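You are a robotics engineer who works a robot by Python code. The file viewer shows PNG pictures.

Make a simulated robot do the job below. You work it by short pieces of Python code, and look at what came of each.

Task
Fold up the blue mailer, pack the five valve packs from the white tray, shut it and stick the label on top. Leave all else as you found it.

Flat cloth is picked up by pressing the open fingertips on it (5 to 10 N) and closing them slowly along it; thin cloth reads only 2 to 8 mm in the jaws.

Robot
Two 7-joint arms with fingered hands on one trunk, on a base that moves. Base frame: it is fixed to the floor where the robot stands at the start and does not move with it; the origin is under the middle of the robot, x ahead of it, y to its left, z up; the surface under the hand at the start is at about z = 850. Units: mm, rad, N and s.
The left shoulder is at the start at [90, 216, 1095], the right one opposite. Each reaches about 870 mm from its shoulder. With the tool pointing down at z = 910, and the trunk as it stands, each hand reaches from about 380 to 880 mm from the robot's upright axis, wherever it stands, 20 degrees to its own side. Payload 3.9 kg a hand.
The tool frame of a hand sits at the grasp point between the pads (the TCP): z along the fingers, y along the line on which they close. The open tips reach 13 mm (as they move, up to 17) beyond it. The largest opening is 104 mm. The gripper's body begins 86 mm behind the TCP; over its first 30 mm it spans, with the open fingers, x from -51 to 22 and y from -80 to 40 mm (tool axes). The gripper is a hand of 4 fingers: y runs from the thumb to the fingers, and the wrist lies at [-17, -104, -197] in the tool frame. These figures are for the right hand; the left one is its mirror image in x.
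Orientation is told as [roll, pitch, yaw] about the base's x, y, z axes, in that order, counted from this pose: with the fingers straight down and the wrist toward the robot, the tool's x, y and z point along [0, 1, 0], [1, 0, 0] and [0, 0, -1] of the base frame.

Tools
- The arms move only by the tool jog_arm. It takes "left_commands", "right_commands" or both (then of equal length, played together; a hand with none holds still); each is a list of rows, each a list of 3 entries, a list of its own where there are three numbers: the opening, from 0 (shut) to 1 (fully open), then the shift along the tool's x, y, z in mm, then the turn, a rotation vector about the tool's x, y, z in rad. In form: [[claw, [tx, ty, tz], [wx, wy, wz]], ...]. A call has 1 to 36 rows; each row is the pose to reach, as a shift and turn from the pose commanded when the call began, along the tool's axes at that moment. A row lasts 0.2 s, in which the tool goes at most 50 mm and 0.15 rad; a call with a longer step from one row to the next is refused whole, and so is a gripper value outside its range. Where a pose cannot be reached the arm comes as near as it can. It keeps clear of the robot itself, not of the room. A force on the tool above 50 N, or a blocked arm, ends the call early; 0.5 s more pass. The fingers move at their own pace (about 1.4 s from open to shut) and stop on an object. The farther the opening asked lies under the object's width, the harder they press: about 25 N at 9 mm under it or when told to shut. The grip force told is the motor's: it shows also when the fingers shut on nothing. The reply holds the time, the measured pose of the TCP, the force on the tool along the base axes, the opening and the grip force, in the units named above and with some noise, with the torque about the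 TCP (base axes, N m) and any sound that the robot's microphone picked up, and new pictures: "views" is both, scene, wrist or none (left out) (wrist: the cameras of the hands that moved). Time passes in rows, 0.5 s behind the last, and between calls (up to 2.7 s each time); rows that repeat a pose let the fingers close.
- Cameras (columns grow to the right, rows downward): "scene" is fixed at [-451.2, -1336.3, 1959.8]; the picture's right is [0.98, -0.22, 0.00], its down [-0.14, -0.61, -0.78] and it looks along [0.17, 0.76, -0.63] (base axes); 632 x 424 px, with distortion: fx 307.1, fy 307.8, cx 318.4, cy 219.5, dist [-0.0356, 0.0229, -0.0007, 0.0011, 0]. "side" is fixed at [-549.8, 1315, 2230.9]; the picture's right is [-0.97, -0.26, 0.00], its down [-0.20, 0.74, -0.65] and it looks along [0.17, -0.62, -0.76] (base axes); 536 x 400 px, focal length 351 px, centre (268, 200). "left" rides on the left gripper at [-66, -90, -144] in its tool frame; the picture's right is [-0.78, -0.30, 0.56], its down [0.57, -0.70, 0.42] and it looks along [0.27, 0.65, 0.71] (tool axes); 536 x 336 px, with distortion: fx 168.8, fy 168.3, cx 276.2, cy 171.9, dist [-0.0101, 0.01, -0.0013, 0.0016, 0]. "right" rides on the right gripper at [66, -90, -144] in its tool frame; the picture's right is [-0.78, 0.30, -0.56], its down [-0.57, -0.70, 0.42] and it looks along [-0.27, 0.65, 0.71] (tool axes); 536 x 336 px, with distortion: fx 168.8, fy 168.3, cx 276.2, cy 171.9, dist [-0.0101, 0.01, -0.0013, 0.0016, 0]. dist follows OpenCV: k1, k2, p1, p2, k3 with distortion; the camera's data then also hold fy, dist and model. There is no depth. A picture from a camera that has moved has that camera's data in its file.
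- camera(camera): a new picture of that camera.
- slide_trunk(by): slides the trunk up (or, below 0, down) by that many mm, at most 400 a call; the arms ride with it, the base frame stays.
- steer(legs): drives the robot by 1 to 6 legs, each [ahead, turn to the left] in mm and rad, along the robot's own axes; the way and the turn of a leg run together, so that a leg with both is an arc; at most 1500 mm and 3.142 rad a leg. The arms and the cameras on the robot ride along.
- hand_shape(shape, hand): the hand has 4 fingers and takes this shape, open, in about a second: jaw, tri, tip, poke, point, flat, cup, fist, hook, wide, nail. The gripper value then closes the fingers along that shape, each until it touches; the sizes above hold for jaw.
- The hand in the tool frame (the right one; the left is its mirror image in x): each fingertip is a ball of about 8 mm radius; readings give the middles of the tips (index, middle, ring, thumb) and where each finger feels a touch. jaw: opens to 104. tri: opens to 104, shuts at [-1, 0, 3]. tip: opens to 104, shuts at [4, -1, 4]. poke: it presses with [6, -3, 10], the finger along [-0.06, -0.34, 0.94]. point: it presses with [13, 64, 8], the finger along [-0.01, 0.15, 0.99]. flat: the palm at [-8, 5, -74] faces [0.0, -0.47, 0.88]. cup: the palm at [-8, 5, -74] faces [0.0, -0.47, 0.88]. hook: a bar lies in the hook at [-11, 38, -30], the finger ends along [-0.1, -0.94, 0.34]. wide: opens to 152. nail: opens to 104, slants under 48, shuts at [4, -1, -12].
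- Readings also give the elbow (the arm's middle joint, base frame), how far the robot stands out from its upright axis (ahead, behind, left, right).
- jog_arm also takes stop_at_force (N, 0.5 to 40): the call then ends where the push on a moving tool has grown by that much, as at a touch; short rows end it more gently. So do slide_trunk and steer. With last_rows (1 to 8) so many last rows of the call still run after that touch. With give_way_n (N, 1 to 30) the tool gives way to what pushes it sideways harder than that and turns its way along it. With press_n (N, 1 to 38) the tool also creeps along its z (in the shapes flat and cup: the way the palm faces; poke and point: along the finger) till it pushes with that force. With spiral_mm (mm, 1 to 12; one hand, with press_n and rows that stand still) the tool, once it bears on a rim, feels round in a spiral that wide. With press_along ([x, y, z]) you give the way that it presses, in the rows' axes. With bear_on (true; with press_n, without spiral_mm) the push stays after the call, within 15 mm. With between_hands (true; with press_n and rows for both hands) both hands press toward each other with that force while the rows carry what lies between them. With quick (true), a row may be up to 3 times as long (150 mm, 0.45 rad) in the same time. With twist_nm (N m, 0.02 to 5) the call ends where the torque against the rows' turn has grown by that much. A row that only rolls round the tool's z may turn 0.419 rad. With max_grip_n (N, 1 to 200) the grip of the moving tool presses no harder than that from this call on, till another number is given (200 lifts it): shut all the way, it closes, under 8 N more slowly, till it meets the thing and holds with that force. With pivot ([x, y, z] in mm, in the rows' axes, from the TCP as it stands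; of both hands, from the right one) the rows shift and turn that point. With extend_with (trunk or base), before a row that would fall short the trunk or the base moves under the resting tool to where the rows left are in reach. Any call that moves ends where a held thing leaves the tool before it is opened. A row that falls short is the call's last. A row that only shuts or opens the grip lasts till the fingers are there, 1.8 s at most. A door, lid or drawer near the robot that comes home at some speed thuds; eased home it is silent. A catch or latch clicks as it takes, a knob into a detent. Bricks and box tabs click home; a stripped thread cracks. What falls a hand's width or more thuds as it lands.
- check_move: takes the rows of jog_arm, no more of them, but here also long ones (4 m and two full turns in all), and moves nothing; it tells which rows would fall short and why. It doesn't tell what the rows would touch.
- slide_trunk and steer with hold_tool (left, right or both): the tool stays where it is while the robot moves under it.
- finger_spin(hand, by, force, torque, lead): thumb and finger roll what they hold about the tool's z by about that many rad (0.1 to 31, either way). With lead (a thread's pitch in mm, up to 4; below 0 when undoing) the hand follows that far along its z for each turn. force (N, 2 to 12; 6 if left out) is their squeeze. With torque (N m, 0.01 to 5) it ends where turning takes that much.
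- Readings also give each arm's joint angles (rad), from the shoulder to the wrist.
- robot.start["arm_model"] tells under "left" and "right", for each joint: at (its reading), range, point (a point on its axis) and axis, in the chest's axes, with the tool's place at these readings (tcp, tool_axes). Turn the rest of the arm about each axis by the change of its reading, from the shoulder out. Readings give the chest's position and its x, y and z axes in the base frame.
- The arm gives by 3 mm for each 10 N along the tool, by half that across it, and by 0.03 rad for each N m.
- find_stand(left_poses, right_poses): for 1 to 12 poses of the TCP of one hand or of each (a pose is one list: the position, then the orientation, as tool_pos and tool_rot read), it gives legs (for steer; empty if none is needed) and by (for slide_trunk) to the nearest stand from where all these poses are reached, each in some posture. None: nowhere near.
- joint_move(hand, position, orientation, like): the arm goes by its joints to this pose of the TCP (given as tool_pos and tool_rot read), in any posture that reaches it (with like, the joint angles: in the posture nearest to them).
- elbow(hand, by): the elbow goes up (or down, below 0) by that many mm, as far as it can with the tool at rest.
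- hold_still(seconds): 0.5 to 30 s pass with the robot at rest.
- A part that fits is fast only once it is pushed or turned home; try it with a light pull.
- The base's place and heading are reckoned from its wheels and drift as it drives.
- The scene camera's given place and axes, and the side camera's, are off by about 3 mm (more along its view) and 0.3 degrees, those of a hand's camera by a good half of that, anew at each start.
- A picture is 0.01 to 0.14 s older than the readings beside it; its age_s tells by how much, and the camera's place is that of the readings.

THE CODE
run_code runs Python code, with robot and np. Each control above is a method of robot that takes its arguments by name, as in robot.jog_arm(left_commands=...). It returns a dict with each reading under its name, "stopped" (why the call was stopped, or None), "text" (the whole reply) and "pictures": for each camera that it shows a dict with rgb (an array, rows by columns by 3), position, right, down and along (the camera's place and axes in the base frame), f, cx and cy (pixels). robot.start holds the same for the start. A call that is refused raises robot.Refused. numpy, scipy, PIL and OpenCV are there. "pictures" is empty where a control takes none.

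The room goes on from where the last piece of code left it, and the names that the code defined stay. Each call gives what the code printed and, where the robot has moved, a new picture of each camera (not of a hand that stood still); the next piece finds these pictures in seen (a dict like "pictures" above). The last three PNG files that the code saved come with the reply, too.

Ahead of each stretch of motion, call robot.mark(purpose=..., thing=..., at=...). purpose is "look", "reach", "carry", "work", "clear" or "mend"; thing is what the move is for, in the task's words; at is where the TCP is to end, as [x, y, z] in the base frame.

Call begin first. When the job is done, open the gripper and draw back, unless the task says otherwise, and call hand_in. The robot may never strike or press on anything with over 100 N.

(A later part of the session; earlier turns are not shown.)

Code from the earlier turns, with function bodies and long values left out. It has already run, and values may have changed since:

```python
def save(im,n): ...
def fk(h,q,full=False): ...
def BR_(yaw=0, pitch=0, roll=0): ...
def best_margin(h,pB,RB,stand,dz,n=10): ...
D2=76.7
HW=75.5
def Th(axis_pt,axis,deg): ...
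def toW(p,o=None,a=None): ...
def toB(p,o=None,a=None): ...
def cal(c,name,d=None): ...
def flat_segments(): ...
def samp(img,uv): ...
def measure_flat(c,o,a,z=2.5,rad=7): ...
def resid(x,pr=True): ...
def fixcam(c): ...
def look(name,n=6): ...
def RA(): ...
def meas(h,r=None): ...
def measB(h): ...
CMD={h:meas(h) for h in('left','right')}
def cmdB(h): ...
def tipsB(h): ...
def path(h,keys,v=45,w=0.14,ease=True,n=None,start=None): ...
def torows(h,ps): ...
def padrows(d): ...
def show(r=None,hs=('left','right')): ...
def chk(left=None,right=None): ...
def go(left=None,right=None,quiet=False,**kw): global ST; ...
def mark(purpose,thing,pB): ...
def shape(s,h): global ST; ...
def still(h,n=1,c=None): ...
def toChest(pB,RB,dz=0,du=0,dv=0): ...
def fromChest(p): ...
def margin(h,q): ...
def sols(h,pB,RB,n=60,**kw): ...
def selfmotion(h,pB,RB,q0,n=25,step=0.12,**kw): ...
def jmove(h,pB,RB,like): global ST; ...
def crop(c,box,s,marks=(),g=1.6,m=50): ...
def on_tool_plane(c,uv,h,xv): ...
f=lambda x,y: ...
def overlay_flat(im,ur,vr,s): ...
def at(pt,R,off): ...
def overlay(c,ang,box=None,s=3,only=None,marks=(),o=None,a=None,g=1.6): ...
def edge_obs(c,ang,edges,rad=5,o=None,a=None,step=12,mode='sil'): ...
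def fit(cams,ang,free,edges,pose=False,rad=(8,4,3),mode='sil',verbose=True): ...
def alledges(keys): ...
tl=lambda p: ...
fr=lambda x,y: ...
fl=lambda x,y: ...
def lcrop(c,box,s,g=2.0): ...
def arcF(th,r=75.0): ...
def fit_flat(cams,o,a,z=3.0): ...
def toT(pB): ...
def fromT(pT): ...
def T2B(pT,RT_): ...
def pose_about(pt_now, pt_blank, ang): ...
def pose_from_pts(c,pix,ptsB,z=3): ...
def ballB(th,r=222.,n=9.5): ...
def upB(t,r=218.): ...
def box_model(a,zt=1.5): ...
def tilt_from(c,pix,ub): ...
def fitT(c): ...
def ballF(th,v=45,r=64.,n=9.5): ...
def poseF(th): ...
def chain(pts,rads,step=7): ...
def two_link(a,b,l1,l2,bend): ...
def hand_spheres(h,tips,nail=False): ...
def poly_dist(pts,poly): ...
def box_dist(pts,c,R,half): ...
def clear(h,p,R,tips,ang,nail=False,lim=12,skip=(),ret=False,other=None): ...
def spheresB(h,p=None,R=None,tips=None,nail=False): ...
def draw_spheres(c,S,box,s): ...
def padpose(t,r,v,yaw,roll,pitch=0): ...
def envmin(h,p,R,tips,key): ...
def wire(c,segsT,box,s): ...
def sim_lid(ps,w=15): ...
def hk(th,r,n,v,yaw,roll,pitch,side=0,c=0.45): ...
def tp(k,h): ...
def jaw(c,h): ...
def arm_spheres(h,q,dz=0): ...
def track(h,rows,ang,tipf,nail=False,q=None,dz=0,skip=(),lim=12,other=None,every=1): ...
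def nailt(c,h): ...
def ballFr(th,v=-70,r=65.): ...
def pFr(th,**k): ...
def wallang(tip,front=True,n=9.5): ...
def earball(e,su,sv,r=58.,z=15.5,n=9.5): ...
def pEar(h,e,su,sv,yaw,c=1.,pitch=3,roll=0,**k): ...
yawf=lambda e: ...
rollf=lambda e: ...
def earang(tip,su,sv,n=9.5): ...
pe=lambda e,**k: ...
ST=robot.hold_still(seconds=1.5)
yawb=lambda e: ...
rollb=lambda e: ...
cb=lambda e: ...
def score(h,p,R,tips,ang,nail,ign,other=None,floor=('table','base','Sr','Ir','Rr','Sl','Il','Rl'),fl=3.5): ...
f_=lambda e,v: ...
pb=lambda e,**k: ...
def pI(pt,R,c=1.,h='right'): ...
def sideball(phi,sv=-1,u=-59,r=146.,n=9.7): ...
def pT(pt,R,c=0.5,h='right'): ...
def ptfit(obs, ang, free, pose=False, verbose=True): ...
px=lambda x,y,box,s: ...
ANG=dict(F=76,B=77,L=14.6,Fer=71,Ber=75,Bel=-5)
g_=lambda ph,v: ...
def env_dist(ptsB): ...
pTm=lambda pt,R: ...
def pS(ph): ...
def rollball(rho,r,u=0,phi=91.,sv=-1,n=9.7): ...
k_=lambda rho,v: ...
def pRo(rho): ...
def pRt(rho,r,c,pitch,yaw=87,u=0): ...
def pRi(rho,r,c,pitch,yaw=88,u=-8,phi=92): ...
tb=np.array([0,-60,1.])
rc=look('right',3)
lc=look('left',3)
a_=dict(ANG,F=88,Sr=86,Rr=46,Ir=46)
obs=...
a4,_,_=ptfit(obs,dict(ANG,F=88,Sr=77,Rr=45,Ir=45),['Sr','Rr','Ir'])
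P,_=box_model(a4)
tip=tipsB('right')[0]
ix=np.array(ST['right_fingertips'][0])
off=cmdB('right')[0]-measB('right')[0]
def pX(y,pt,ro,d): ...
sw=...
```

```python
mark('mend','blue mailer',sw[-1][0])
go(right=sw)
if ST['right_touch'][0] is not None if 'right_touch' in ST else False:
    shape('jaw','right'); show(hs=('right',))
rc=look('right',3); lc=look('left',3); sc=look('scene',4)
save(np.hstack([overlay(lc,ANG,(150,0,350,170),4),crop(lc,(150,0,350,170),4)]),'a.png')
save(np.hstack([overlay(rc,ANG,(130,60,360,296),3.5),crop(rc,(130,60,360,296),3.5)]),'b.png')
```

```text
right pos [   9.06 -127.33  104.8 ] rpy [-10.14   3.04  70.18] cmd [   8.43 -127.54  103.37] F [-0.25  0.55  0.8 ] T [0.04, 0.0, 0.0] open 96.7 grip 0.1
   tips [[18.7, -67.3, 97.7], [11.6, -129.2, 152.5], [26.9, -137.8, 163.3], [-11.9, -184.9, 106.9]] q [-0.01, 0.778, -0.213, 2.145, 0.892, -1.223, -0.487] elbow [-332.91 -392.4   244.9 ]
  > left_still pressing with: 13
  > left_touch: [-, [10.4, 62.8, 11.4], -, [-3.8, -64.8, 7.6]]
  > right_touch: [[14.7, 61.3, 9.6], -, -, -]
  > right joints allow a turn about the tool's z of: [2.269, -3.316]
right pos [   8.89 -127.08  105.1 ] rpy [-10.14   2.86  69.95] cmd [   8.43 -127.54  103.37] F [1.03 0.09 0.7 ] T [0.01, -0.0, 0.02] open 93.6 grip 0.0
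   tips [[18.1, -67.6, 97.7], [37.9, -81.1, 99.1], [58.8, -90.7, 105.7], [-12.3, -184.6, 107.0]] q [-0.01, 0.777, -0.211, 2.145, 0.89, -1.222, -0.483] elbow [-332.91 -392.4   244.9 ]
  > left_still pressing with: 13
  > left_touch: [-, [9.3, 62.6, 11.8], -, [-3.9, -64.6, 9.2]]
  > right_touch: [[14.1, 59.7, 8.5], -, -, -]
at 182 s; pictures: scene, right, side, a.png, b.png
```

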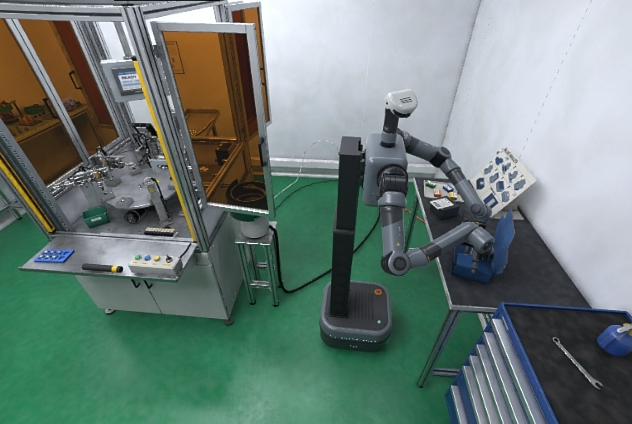

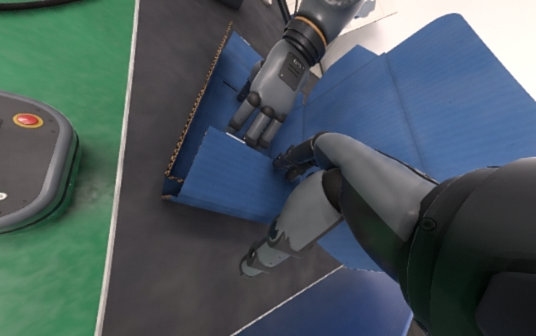

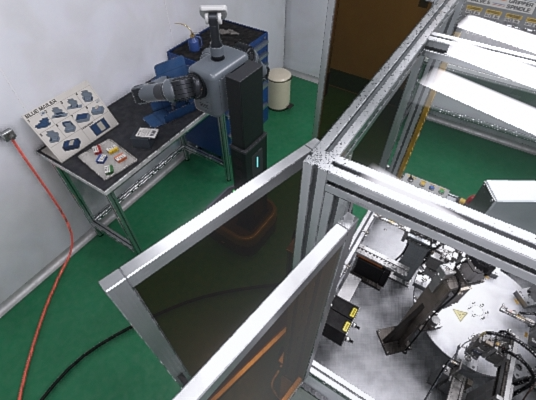

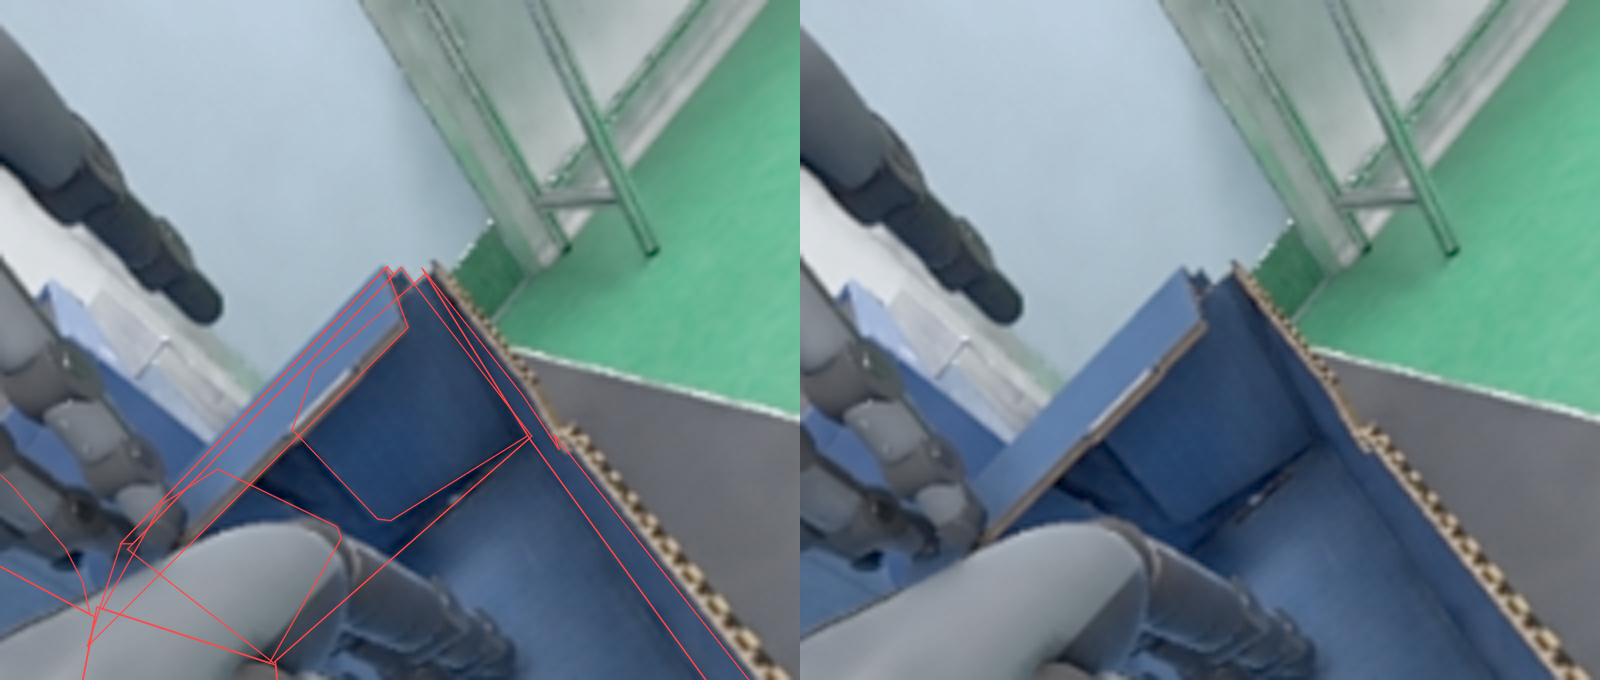

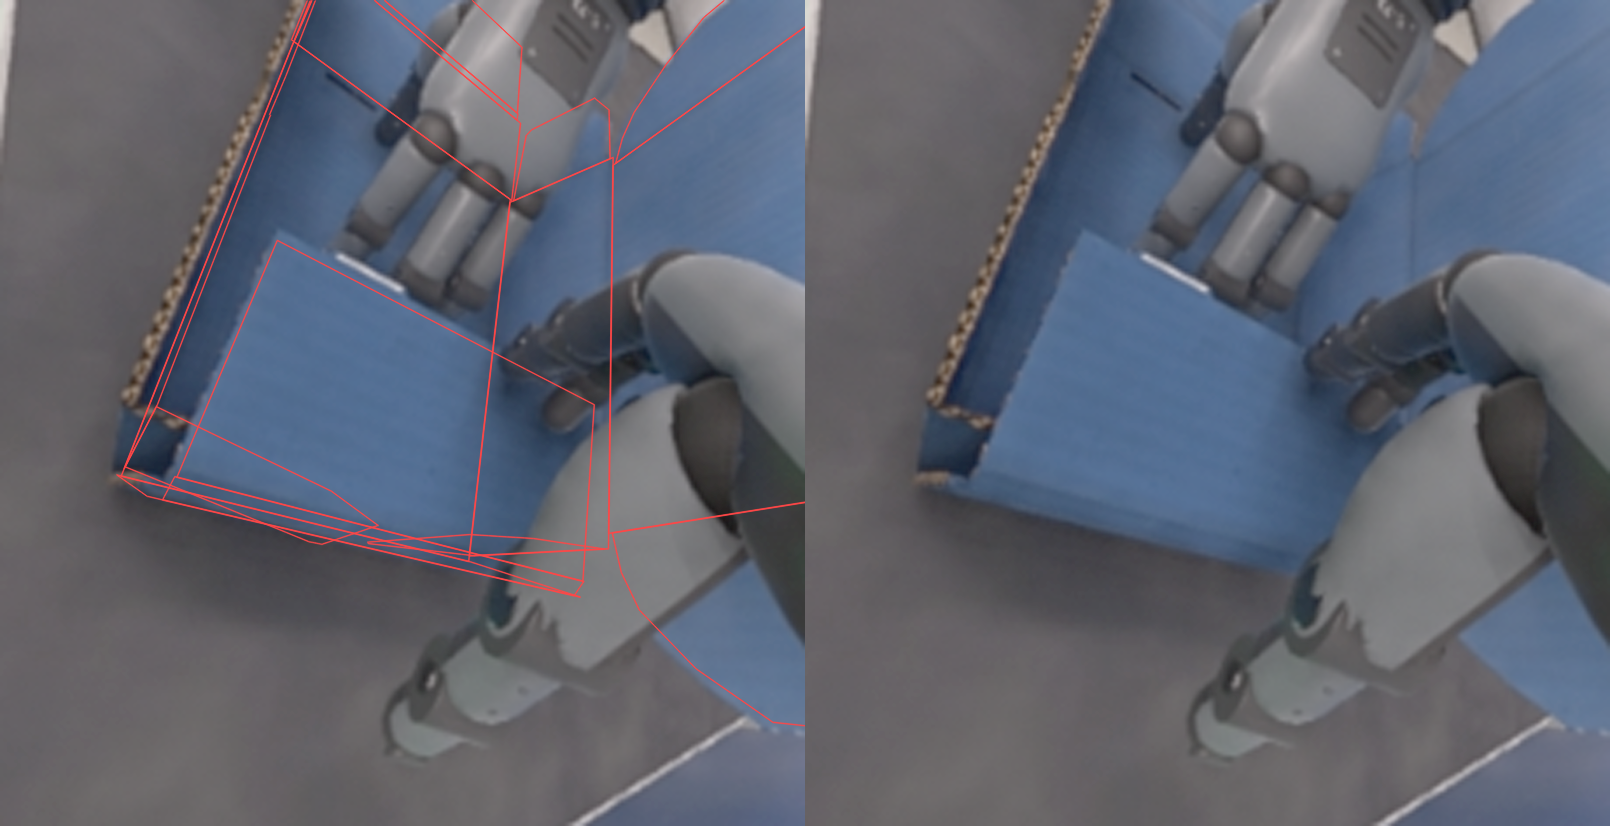

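```python
off=cmdB('right')[0]-measB('right')[0]
def jI(c): return np.array([7+4.8*c,8+49*c,3.5])
def pJ(y,pt,ro,c,pt3): R=BR_(y,pt,ro); return (at(np.array(pt3,float)+off,R,jI(c)),R,c)
rows=[pJ(73,-3,-7,0.91,(18,-67.5,97.5)),pJ(76,-10,-4,0.8,(18,-67.5,97.5)),pJ(79,-17,-2,0.69,(16,-67,97.5)),pJ(83,-22,0,0.61,(8,-66,97.5)),pJ(86,-25,0,0.57,(-8,-65,97.5)),pJ(88,-25,0,0.57,(-22,-64.5,97.5))]
for p,R,c in rows: print((p-off+jaw(c,'right')@R.T).round(0).tolist())
mark('mend','blue mailer',rows[-1][0])
go(right=rows)
rc=look('right',3); lc=look('left',3); sc=look('scene',4)
a_=dict(ANG,F=82,Sr=89,Rr=50,Ir=32,Fer=90,Ber=90)
save(np.hstack([overlay(lc,a_,(150,0,350,170),4),crop(lc,(150,0,350,170),4)]),'a.png')
save(np.hstack([overlay(rc,a_,(100,60,330,296),3.5),crop(rc,(100,60,330,296),3.5)]),'b.png')
```

```text
[[18.0, -66.0, 98.0], [40.0, -72.0, 100.0], [62.0, -79.0, 107.0], [-3.0, -174.0, 96.0]]
[[18.0, -66.0, 98.0], [40.0, -71.0, 99.0], [61.0, -77.0, 104.0], [5.0, -163.0, 83.0]]
[[16.0, -66.0, 98.0], [37.0, -69.0, 98.0], [59.0, -75.0, 103.0], [10.0, -150.0, 74.0]]
[[8.0, -65.0, 98.0], [29.0, -67.0, 98.0], [51.0, -71.0, 101.0], [9.0, -140.0, 70.0]]
[[-8.0, -64.0, 98.0], [13.0, -65.0, 98.0], [34.0, -68.0, 101.0], [-3.0, -133.0, 68.0]]
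[[-22.0, -63.0, 98.0], [-1.0, -63.0, 98.0], [21.0, -66.0, 101.0], [-15.0, -133.0, 68.0]]
right pos [ -15.23 -103.44   82.8 ] rpy [  0.11 -24.81  88.05] cmd [-13.93 -99.32  83.75] F [ 0.94 -6.73  0.  ] T [0.01, 0.02, 0.01] open 46.6 grip 6.6
   tips [[-22.6, -76.2, 91.3], [-3.1, -71.4, 93.7], [19.0, -71.5, 96.9], [-15.6, -127.9, 67.3]] q [-0.03, 0.674, -0.016, 1.852, 1.656, -1.26, -1.169] elbow [-340.77 -376.35  228.1 ]
  > left_still pressing with: 13
  > left_touch: [-, [8.9, 62.0, 12.7], -, [-3.4, -64.1, 7.6]]
  > right_touch: [[13.9, 29.7, 12.5], -, -, [-0.4, -23.6, 6.4]]
  > right joints allow a turn about the tool's z of: [2.443, -2.443]
at 184 s; pictures: scene, right, side, a.png, b.png
```

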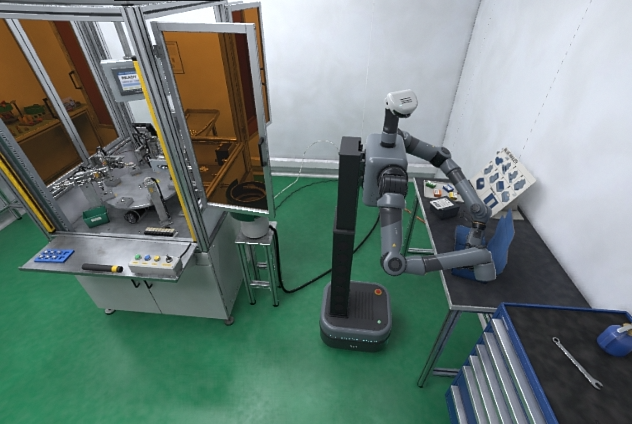

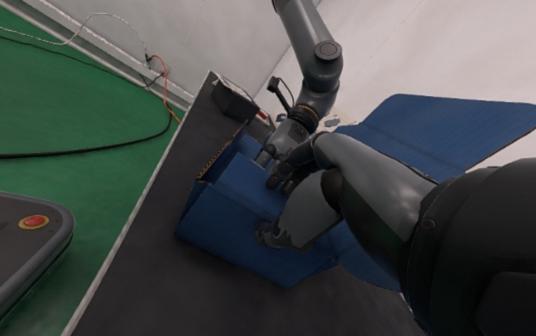

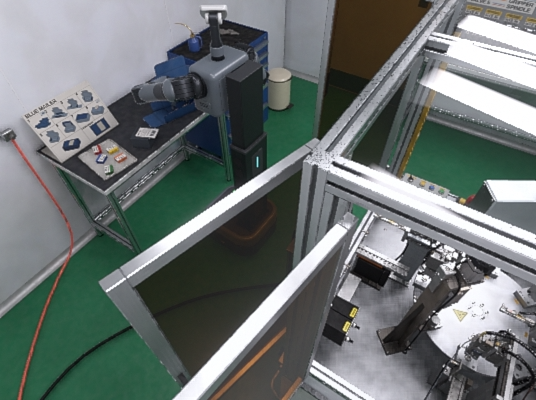

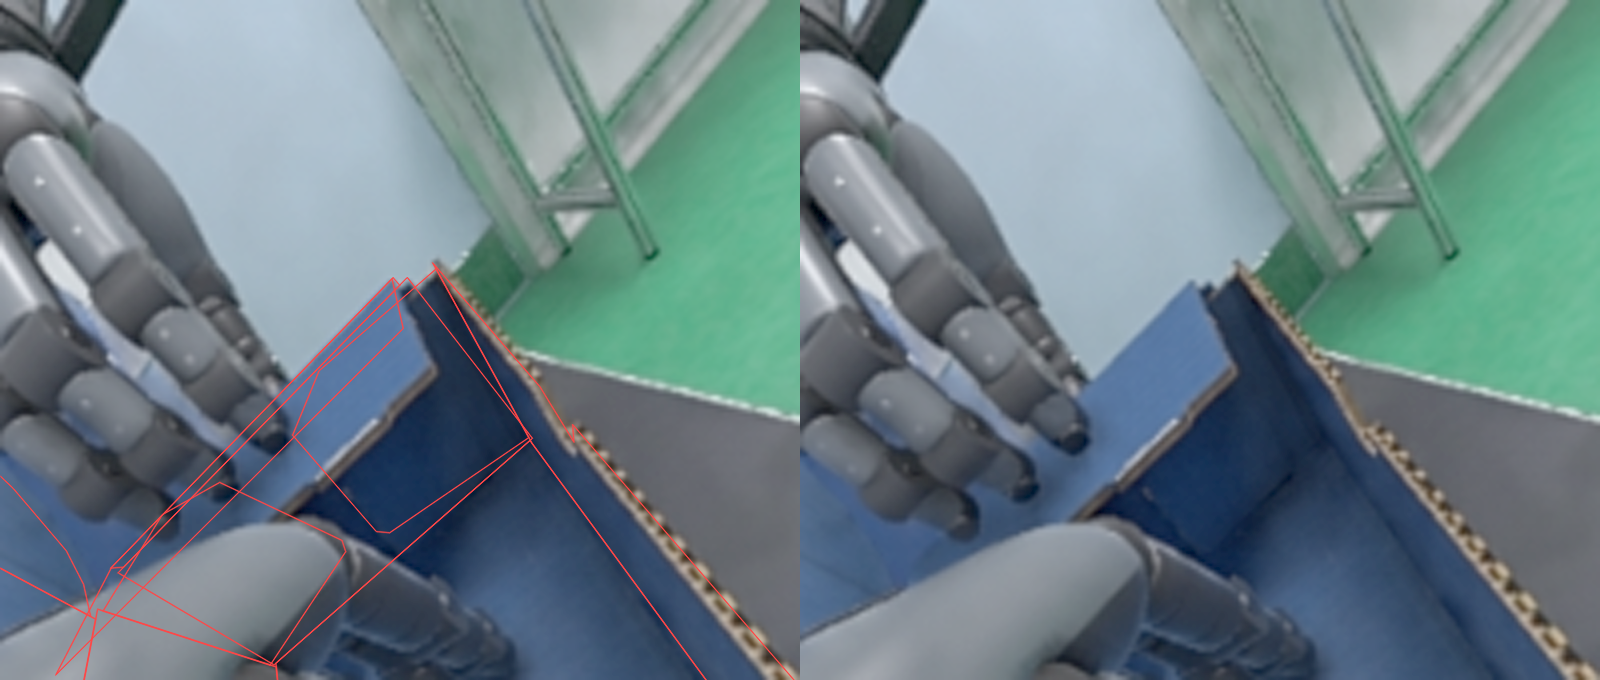

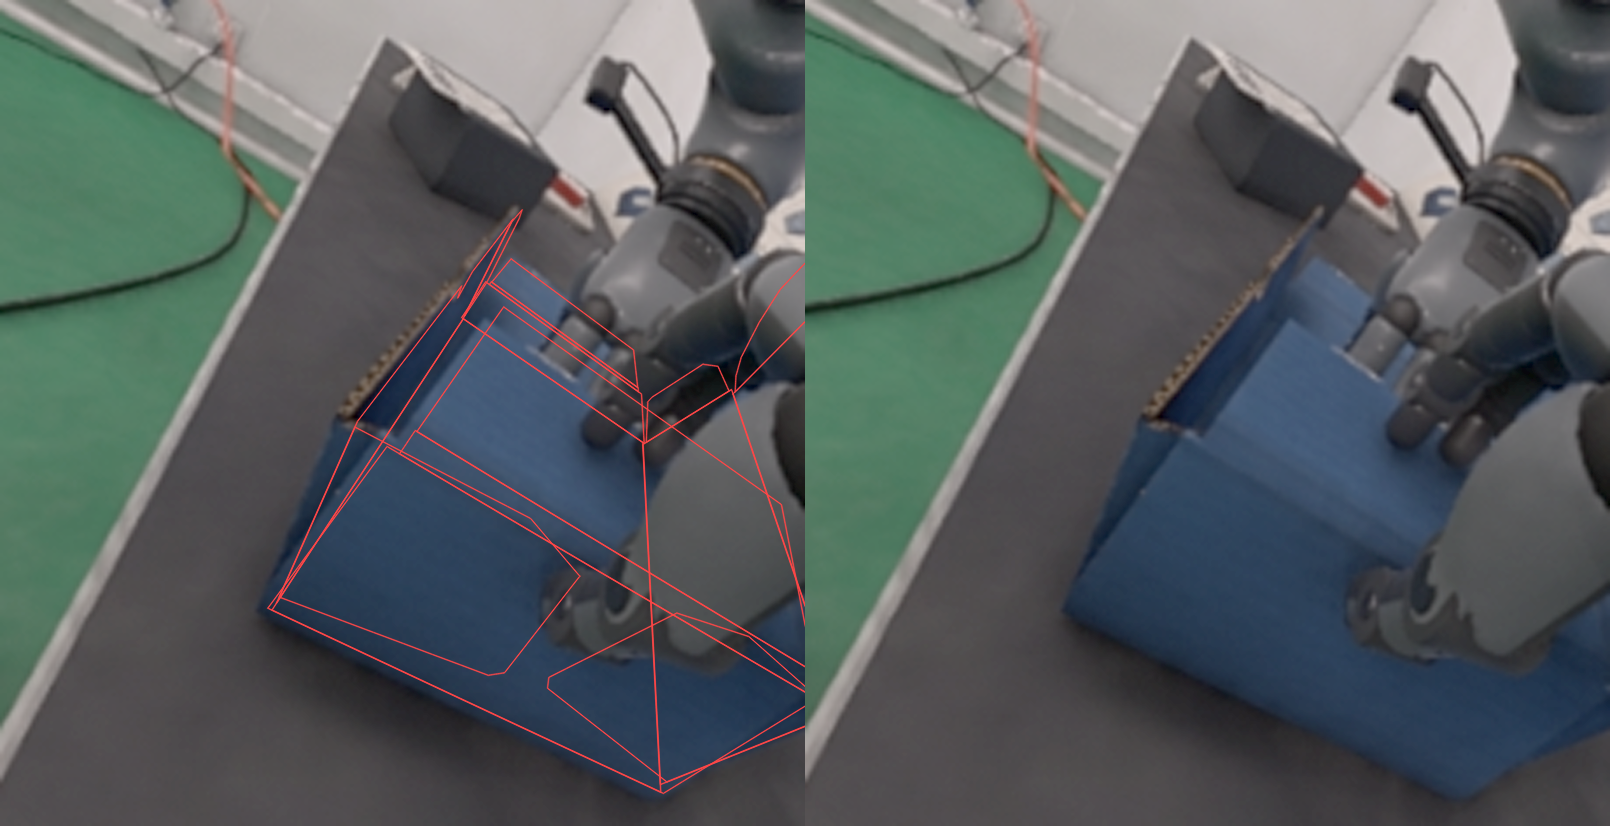

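```python
print(ST['right_fingertips'])
p,R=cmdB('right')
go(right=[(p+[0,-4,1.5],R,0.57),(p+[0,-8,3],R,0.57)])
print(ST['right_fingertips'])
rc=look('right',3); lc=look('left',3); sc=look('scene',4)
a_=dict(ANG,F=82,Sr=89,Rr=55,Ir=33,Fer=90,Ber=90)
save(np.hstack([overlay(lc,a_,(150,0,350,170),4),crop(lc,(150,0,350,170),4)]),'a.png')
```

```text
[[8.3, 28.1, 3.6], [-11.0, 34.0, 3.7], [-33.1, 35.9, 1.0], [-0.5, -28.7, 3.8]]
right pos [ -15.65 -106.02   86.7 ] rpy [  0.29 -24.87  87.94] cmd [ -13.93 -107.32   86.75] F [ 0.5  -0.38  1.3 ] T [0.02, 0.02, 0.0] open 54.2 grip 0.0
   tips [[-24.3, -70.9, 98.8], [-3.1, -72.0, 97.9], [17.8, -75.6, 99.6], [-17.4, -137.2, 69.1]] q [-0.033, 0.681, -0.002, 1.852, 1.67, -1.269, -1.169] elbow [-341.47 -382.26  229.4 ]
  > left_still pressing with: 13
  > left_touch: [-, [9.8, 63.4, 11.9], -, [-3.1, -64.8, 8.5]]
  > right_touch: [-, [-11.2, 34.9, 13.6], -, -]
  > right joints allow a turn about the tool's z of: [2.618, -2.443]
[[9.9, 36.6, 3.7], [-11.3, 36.0, 4.3], [-32.3, 34.1, 1.4], [0.6, -35.7, 2.9]]
at 187 s; pictures: scene, right, side, a.png
```

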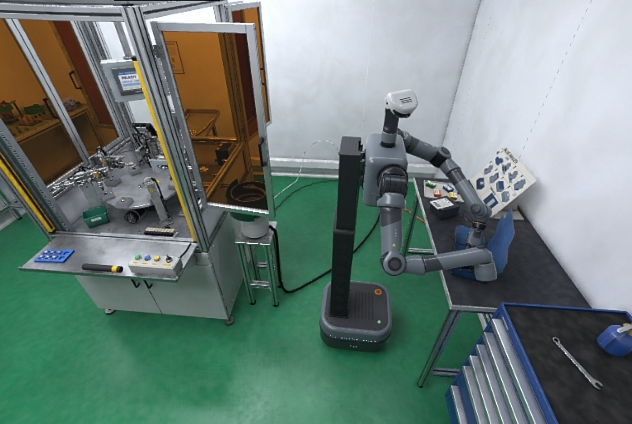

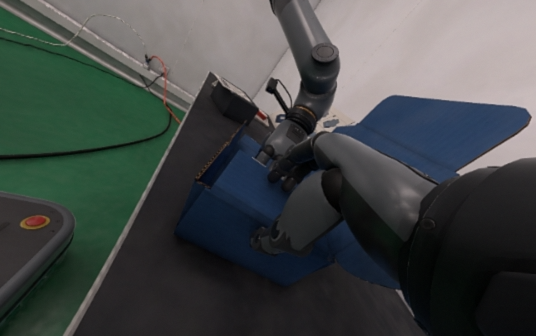

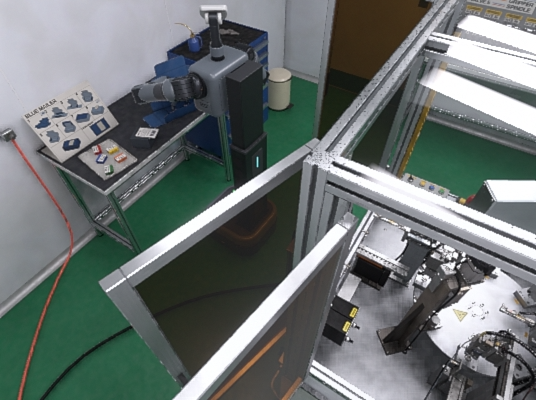

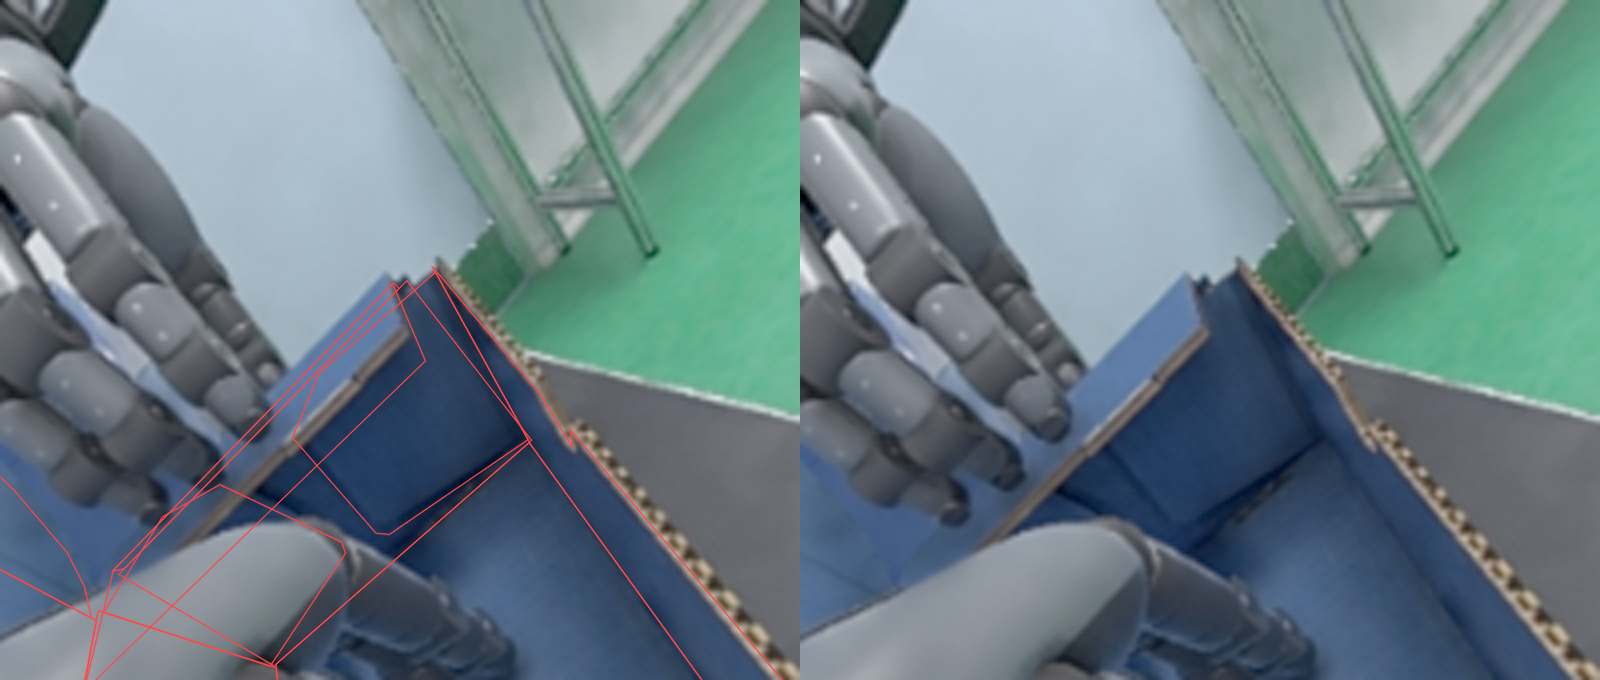

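```python
ANG.update(F=81,B=76,L=15,Sr=87,Rr=55,Ir=30,Fer=88,Ber=88)
jl=lambda c,h='left':jaw(c,h)
def pL(pt,yaw,pitch=0,roll=0,c=1.): R=BR_(yaw,pitch,roll); return (at(pt,R,jaw(c,'left')[0]),R,c)
pr,Rr=measB('right'); shR=np.array([-17,4.5,0])
othR=spheresB('right',pr+shR,Rr)
up_=path('left',[pL((-30,-5,60),-88),pL((-10,35,200),-62),pL((35,58,305),-38),pL((85,62,322),-30),pL((116,62,305),-30),pL((117,62,280),-30)],v=46)
q=track('left',up_,ANG,jaw,lim=20,other=othR)
def lidpt(B,L,r,n=9.5,v=62):
    b,l=np.radians(B),np.radians(B+L); return np.array([D2+HW*np.cos(b)+r*np.cos(l)+n*np.sin(l),v,1.5+HW*np.sin(b)+r*np.sin(l)-n*np.cos(l)])
BL=[(77,15),(81,17),(85,18),(89,19),(91,20)]
push=[pL(lidpt(b,l,205),-30,-4*i) for i,(b,l) in enumerate(BL)]
q=track('left',push,lambda i:dict(ANG,B=BL[i][0],L=BL[i][1]),jaw,lim=20,other=othR,q=q)
print('right vs lid',clear('right',pr+shR,Rr,ST['right_fingertips'],dict(ANG,B=91,L=20),lim=30,skip=('Ir','Sr','Rr','Fer','Ber')))
dn=path('left',[pL((22,62,312),-30,-12),pL((-50,45,300),-28,-8),pL((-108,10,170),-24,-4),pL((-108,0,66),-22,-4)],start=push[-1],v=46)
q=track('left',dn,dict(ANG,B=87,L=18),jaw,lim=20,other=othR,q=q)
```

```text
0 [-18.  44.  35.] q [ 1.2  0.5 -1.5  1.4  1.9 -0.8 -1. ]   | 
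1 [-21.  59.  78.] q [ 1.3  0.6 -1.5  1.6  1.9 -0.7 -0.8]   | 
2 [-24.  73. 121.] q [ 1.4  0.8 -1.5  1.7  1.8 -0.7 -0.6]   | 
3 [-26.  85. 164.] q [ 1.5  0.9 -1.6  1.9  1.7 -0.6 -0.3]   | 
4 [-27.  93. 204.] q [ 1.5  1.  -1.6  2.   1.6 -0.6 -0. ]   | 
5 [-24.  98. 243.] q [ 1.6  1.  -1.6  2.   1.6 -0.6  0.2]   | 
6 [-17. 102. 280.] q [ 1.7  1.  -1.6  2.1  1.5 -0.7  0.4]   | 
7 [ -4. 104. 308.] q [ 1.7  1.  -1.6  2.1  1.5 -0.7  0.6]   | 
8 [ 34. 102. 325.] q [ 1.8  1.  -1.6  1.9  1.5 -0.8  0.7]   | middle_tip/T:16
9 [ 71. 102. 306.] q [ 1.7  0.9 -1.6  1.8  1.5 -0.7  0.6]   | index_tip/T:17
10 [ 72. 102. 283.] q [ 1.7  0.8 -1.6  1.8  1.4 -0.7  0.6]   | index_tip/T:16 index/T:17
0 [ 51. 102. 283.] q [ 1.7  0.9 -1.6  1.9  1.4 -0.7  0.7]   | index_tip/T:0 index/T:2 middle_tip/T:12 middle/T:16
1 [ 24. 102. 279.] q [ 1.7  1.  -1.7  2.   1.2 -0.7  0.9]   | index_tip/T:0 index/T:2 middle_tip/T:12 middle/T:16
2 [  1. 102. 273.] q [ 1.6  1.1 -1.7  2.1  0.9 -0.6  1. ]   | index_tip/T:0 index/T:3 middle_tip/T:12 middle/T:16
3 [-21. 102. 266.] q [ 1.5  1.1 -1.7  2.2  0.7 -0.6  1.2]   | index_tip/T:0 index/T:3 middle_tip/T:12 middle/T:16
4 [-33. 101. 258.] q [ 1.4  1.2 -1.6  2.3  0.5 -0.6  1.3]   | index_tip/T:0 index/T:3 middle_tip/T:12 middle/T:16
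right vs lid palm/Dr:20 palm/L:20 ring/L:24 ring/Dr:24 wrist/Dr:26
0 [-26. 101. 278.] q [ 1.5  1.2 -1.6  2.3  0.6 -0.6  1.2]   | index_tip/T:-4 middle_tip/T:-3 middle/T:9 ring_tip/T:10 index/T:10
1 [-37.  99. 302.] q [ 1.6  1.2 -1.7  2.3  0.8 -0.7  1.2]   | middle_tip/T:10 index_tip/T:16 ring_tip/T:18
2 [-78.  89. 298.] q [ 1.6  1.2 -1.7  2.4  0.8 -0.8  1.2]   | 
3 [-114.   75.  283.] q [ 2.4  1.  -2.4  2.5  0.4 -0.4  2. ]   | 
4 [-136.   63.  249.] q [ 2.4  0.9 -2.5  2.5  0.1 -0.5  2.3]   | 
5 [-150.   53.  211.] q [ 2.3  0.8 -2.4  2.5  0.1 -0.6  2.3]   | 
6 [-157.   45.  170.] q [ 2.1  0.7 -2.4  2.4  0.1 -0.7  2.4]   | 
7 [-158.   39.  128.] q [ 2.   0.6 -2.4  2.3  0.  -0.8  2.4]   | 
8 [-158.   35.   86.] q [ 1.9  0.5 -2.4  2.2 -0.  -0.9  2.5]   | ring_tip/F:5 middle_tip/F:5 index_tip/F:15 middle/F:19
9 [-158.   33.   65.] q [ 1.8  0.4 -2.4  2.2 -0.  -0.9  2.5]   | ring_tip/F:-8 middle_tip/F:-0 middle/F:0 ring/F:1 index_tip/F:11 index/F:13
at 187 s; pictures: none, as the robot has not moved
```

```python
def pLr(pt,yaw,pitch=0,roll=0,c=1.): R=BR_(yaw,pitch,roll); return (at(pt,R,jaw(c,'left')[2]),R,c)
push=[pL(lidpt(b,l,205),-30-2*i,-3*i) for i,(b,l) in enumerate(BL)]
dn=path('left',[pL((38,62,292),-40,-8),pL((30,60,318),-44,-4),pL((-45,45,305),-58,0),pLr((-98,10,180),-76,0),pLr((-104,0,66),-80,0,-6)],start=push[-1],v=46)
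q=track('left',up_+push,ANG,jaw,lim=-50,every=20)
q=track('left',dn,dict(ANG,B=87,L=18),jaw,lim=20,other=othR,q=q)
p,R=cmdB('right'); mark('mend','blue mailer',p+shR)
go(right=[(p+shR*0.5,R,0.57),(p+shR,R,0.57)])
```

```text
0 [-18.  44.  35.] q [ 1.2  0.5 -1.5  1.4  1.9 -0.8 -1. ]   | 
15 [-28. 107. 262.] q [ 1.5  1.2 -1.7  2.2  0.8 -0.5  0.9]   | 
0 [ -9. 108. 273.] q [ 1.6  1.1 -1.7  2.2  1.  -0.5  0.8]   | index_tip/T:-7 index/T:-0 middle_tip/T:8 middle/T:12
1 [ -2. 110. 312.] q [ 1.8  1.1 -1.7  2.1  1.5 -0.5  0.5]   | index_tip/T:17
2 [-24. 108. 315.] q [ 1.9  1.1 -1.7  2.1  1.7 -0.6  0.2]   | middle_tip/T:15
3 [-61. 102. 309.] q [ 1.9  1.2 -1.7  2.2  1.8 -0.6  0.1]   | 
4 [-94.  92. 288.] q [ 1.8  1.2 -1.7  2.3  1.8 -0.6  0. ]   | 
5 [-119.   79.  256.] q [ 1.8  1.1 -1.7  2.3  1.7 -0.5  0. ]   | 
6 [-138.   67.  219.] q [ 1.7  1.1 -1.8  2.3  1.6 -0.5  0.1]   | 
7 [-147.   59.  177.] q [ 1.7  1.  -1.9  2.3  1.5 -0.4  0. ]   | 
8 [-148.   56.  134.] q [ 1.6  0.9 -1.9  2.2  1.5 -0.4 -0.1]   | 
9 [-149.   53.   91.] q [ 1.5  0.8 -1.9  2.1  1.6 -0.4 -0.2]   | ring_tip/F:12
10 [-149.   53.   70.] q [ 1.5  0.8 -1.9  2.   1.6 -0.4 -0.3]   | ring_tip/F:6 ring/F:7
right pos [ -15.76 -105.86   86.7 ] rpy [  0.29 -24.87  87.94] cmd [ -15.76 -105.86   86.7 ] F [-0.55 -0.25  0.5 ] T [0.04, -0.02, -0.03] open 58.8 grip 0.1
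   tips [[-24.1, -70.3, 98.8], [-3.5, -70.1, 100.1], [18.4, -73.1, 100.8], [-16.9, -138.8, 68.3]] q [-0.033, 0.681, -0.002, 1.852, 1.67, -1.271, -1.169] elbow [-341.47 -382.26  229.4 ]
  > left_still pressing with: 13
  > left_touch: [-, [10.2, 63.4, 12.2], -, [-4.1, -63.6, 9.0]]
  > right_touch: [-, [-10.7, 37.8, 12.0], -, -]
  > right joints allow a turn about the tool's z of: [2.618, -2.443]
  > stopped in row 1 (right hand): the held thing left the tool; the commanded pose is now the measured one
at 187 s; pictures: scene, right, side
```

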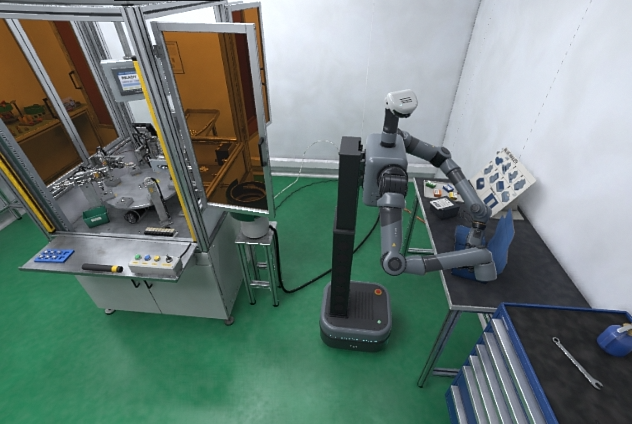

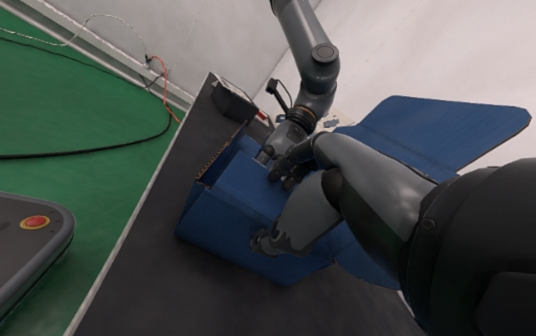

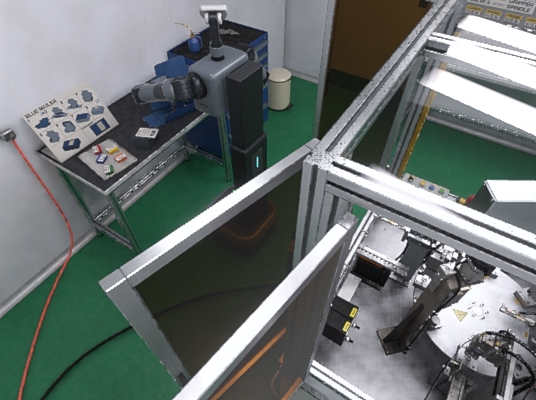

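```python
shR=np.array([-17,6.5,0]); p,R=cmdB('right')
go(right=[(p+shR*0.5,R,0.57),(p+shR,R,0.57)])
if not ST['stopped']:
    CMD['left']=(CMD['left'][0]-[0,0,4],CMD['left'][1])
    up_=path('left',[pL((-30,-5,60),-88),pL((-10,35,200),-62),pL((35,58,305),-38),pL((85,62,322),-30),pL((116,62,305),-30),pL((117,62,280),-30)],v=46)
    mark('mend','blue mailer',push[-1][0])
    go(left=up_+push)
    rc=look('right',3); lc=look('left',3); sc=look('scene',6); sd=look('side',6)
    a_=dict(ANG,B=90,L=20)
    save(np.hstack([overlay(lc,a_,(150,0,536,336),2),overlay(rc,a_,(150,0,536,336),2)]),'a.png')
    save(np.hstack([crop(sc,(420,195,520,305),8),overlay(sc,a_,(420,195,520,305),8)]),'b.png')
```

```text
right pos [ -31.28 -100.79   87.5 ] rpy [  0.29 -24.75  87.94] cmd [-32.76 -99.36  86.7 ] F [ 1.31 -1.04  0.8 ] T [0.0, 0.0, 0.01] open 59.1 grip 0.0
   tips [[-39.6, -65.3, 99.5], [-19.4, -65.5, 98.9], [2.9, -68.0, 101.6], [-32.1, -135.1, 68.6]] q [-0.082, 0.677, -0.005, 1.922, 1.653, -1.248, -1.148] elbow [-355.01 -381.9   228.1 ]
  > left_still pressing with: 13
  > left_touch: [-, [10.6, 63.8, 12.2], -, [-3.9, -64.4, 8.9]]
  > right_touch: [-, [-10.8, 36.9, 13.3], -, [0.1, -31.6, 6.3]]
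  > right joints allow a turn about the tool's z of: [2.443, -2.618]
left pos [-26.73 109.73 258.6 ] rpy [ -0.52 -11.63 -37.43] cmd [-27.79 107.37 262.44] F [0.03 0.14 0.7 ] T [-0.0, -0.01, 0.01] open 102.8 grip 0.1
   tips [[11.1, 65.6, 267.5], [27.7, 82.3, 266.8], [41.5, 101.8, 269.1], [-73.3, 145.3, 245.7]] q [1.464, 1.18, -1.614, 2.236, 0.829, -0.518, 0.913] elbow [-352.24  468.12  513.8 ]
  > left_touch: [[-16.6, 43.5, -11.7], -, -, -]
  > right_touch: [-, [-10.7, 37.4, 13.1], -, -]
  > left joints allow a turn about the tool's z of: [0.175, -2.269]
at 194 s; pictures: scene, right, left, side, a.png, b.png
```

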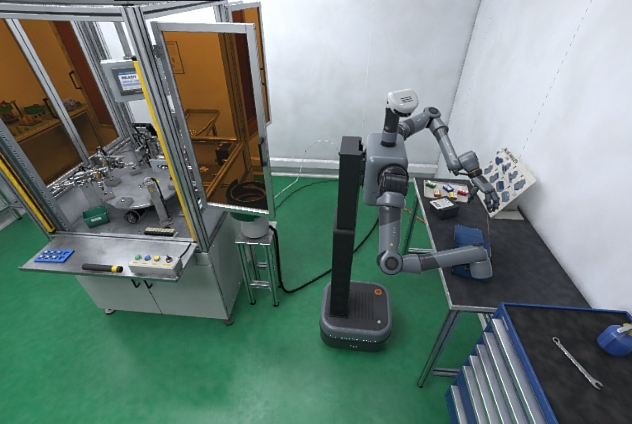

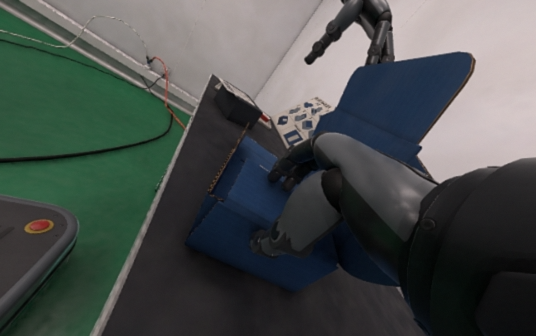

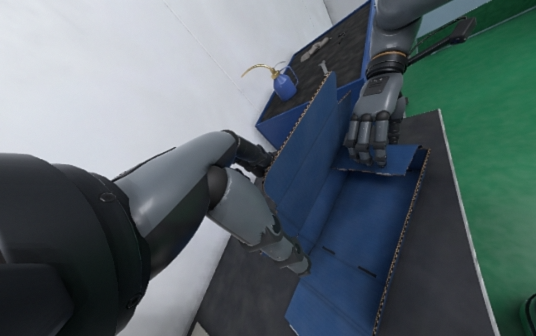

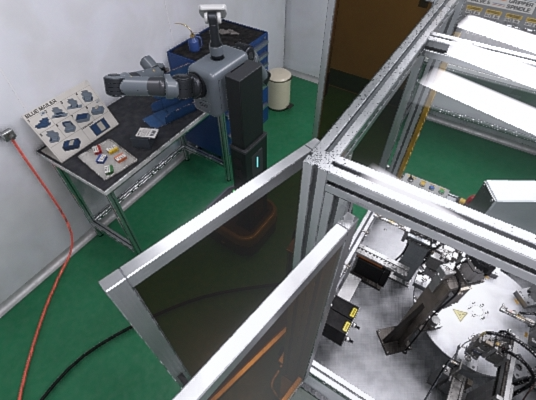

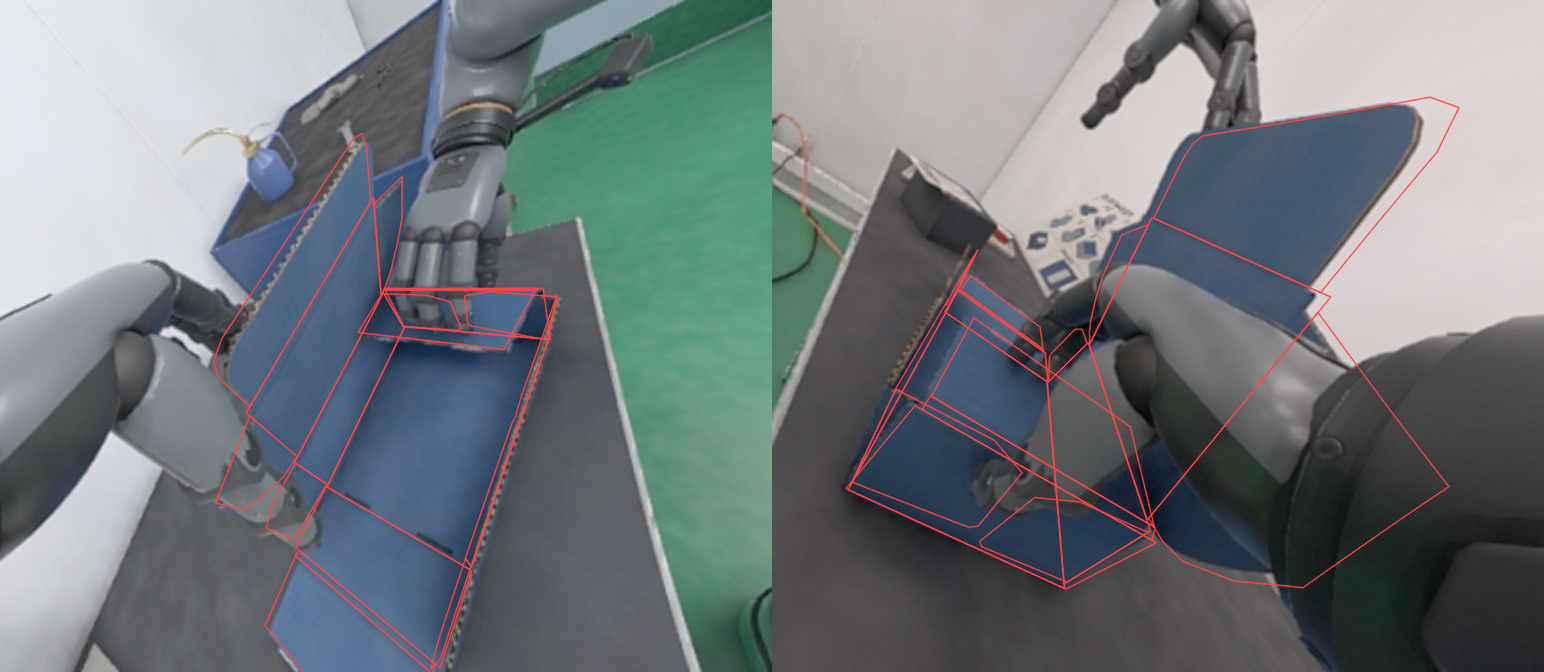

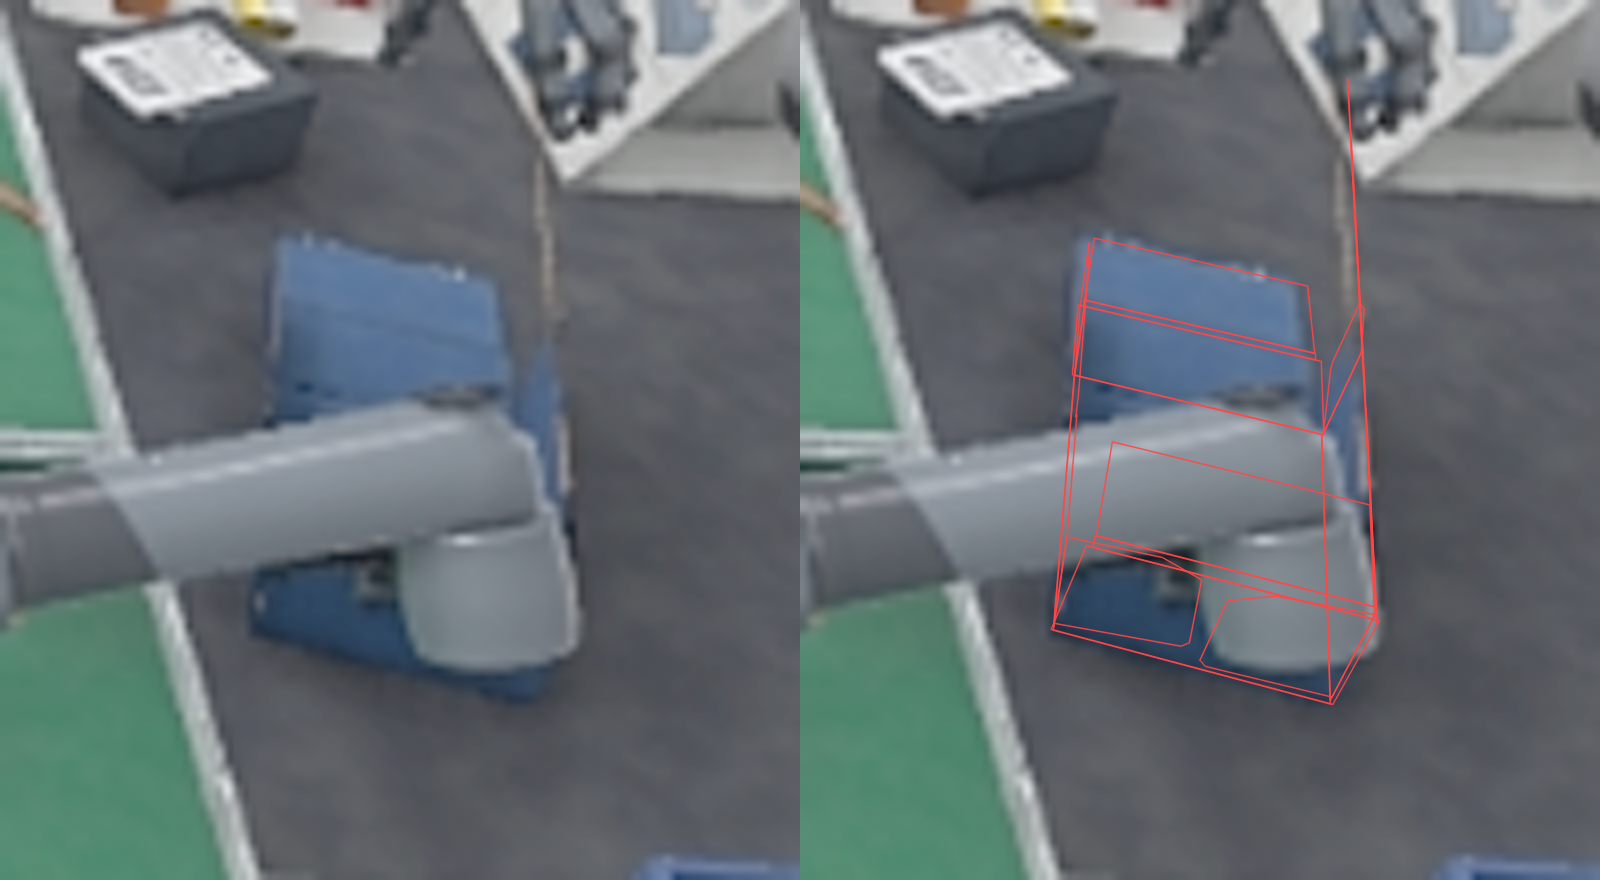

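```python
CMD['left']=meas('left')
dn=path('left',[pL((40,62,292),-40,-8),pL((32,60,320),-44,-4),pL((-45,45,307),-58,0),pLr((-100,10,180),-76,0),pLr((-107,0,66),-80,0,-6)],v=46)
mark('mend','blue mailer',dn[-1][0])
go(left=dn)
rc=look('right',3); lc=look('left',3); sc=look('scene',6); sd=look('side',6)
a2,o2,aa2=fit([sd,sc,lc,rc],dict(ANG,B=86,L=18),['B','L','F'],alledges(['F','Fel','Sl','Il','Bel','Dl','Dr','T','L']),pose=True,rad=(5,3,2.5))
save(np.hstack([overlay(lc,a2,(150,0,536,336),2,o=o2,a=aa2),overlay(rc,a2,(150,0,536,336),2,o=o2,a=aa2)]),'a.png')
save(np.hstack([crop(sc,(420,195,520,305),8),overlay(sc,a2,(420,195,520,305),8,o=o2,a=aa2)]),'b.png')
```

```text
left pos [-153.25   50.42   68.2 ] rpy [ -6.13   0.06 -79.94] cmd [-151.7    53.04   69.66] F [-0.06  0.08 -0.5 ] T [0.01, -0.0, -0.01] open 100.9 grip 0.1
   tips [[-154.4, -10.1, 67.6], [-132.1, -7.1, 63.1], [-108.5, -2.5, 63.1], [-163.9, 109.5, 67.5]] q [1.405, 0.822, -1.841, 2.068, 1.545, -0.408, -0.237] elbow [-278.42  412.7   459.5 ]
  > right_touch: [-, [-10.5, 37.1, 13.1], -, -]
  > left joints allow a turn about the tool's z of: [0.0, 0.0]
{'B': 84.9, 'L': 20.7, 'F': 83.8} n [70, 106, 5, 94] med 0.58 ('pose', array([-7.81,  4.63]), np.float64(1.44))
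at 197 s; pictures: scene, left, side, a.png, b.png
```

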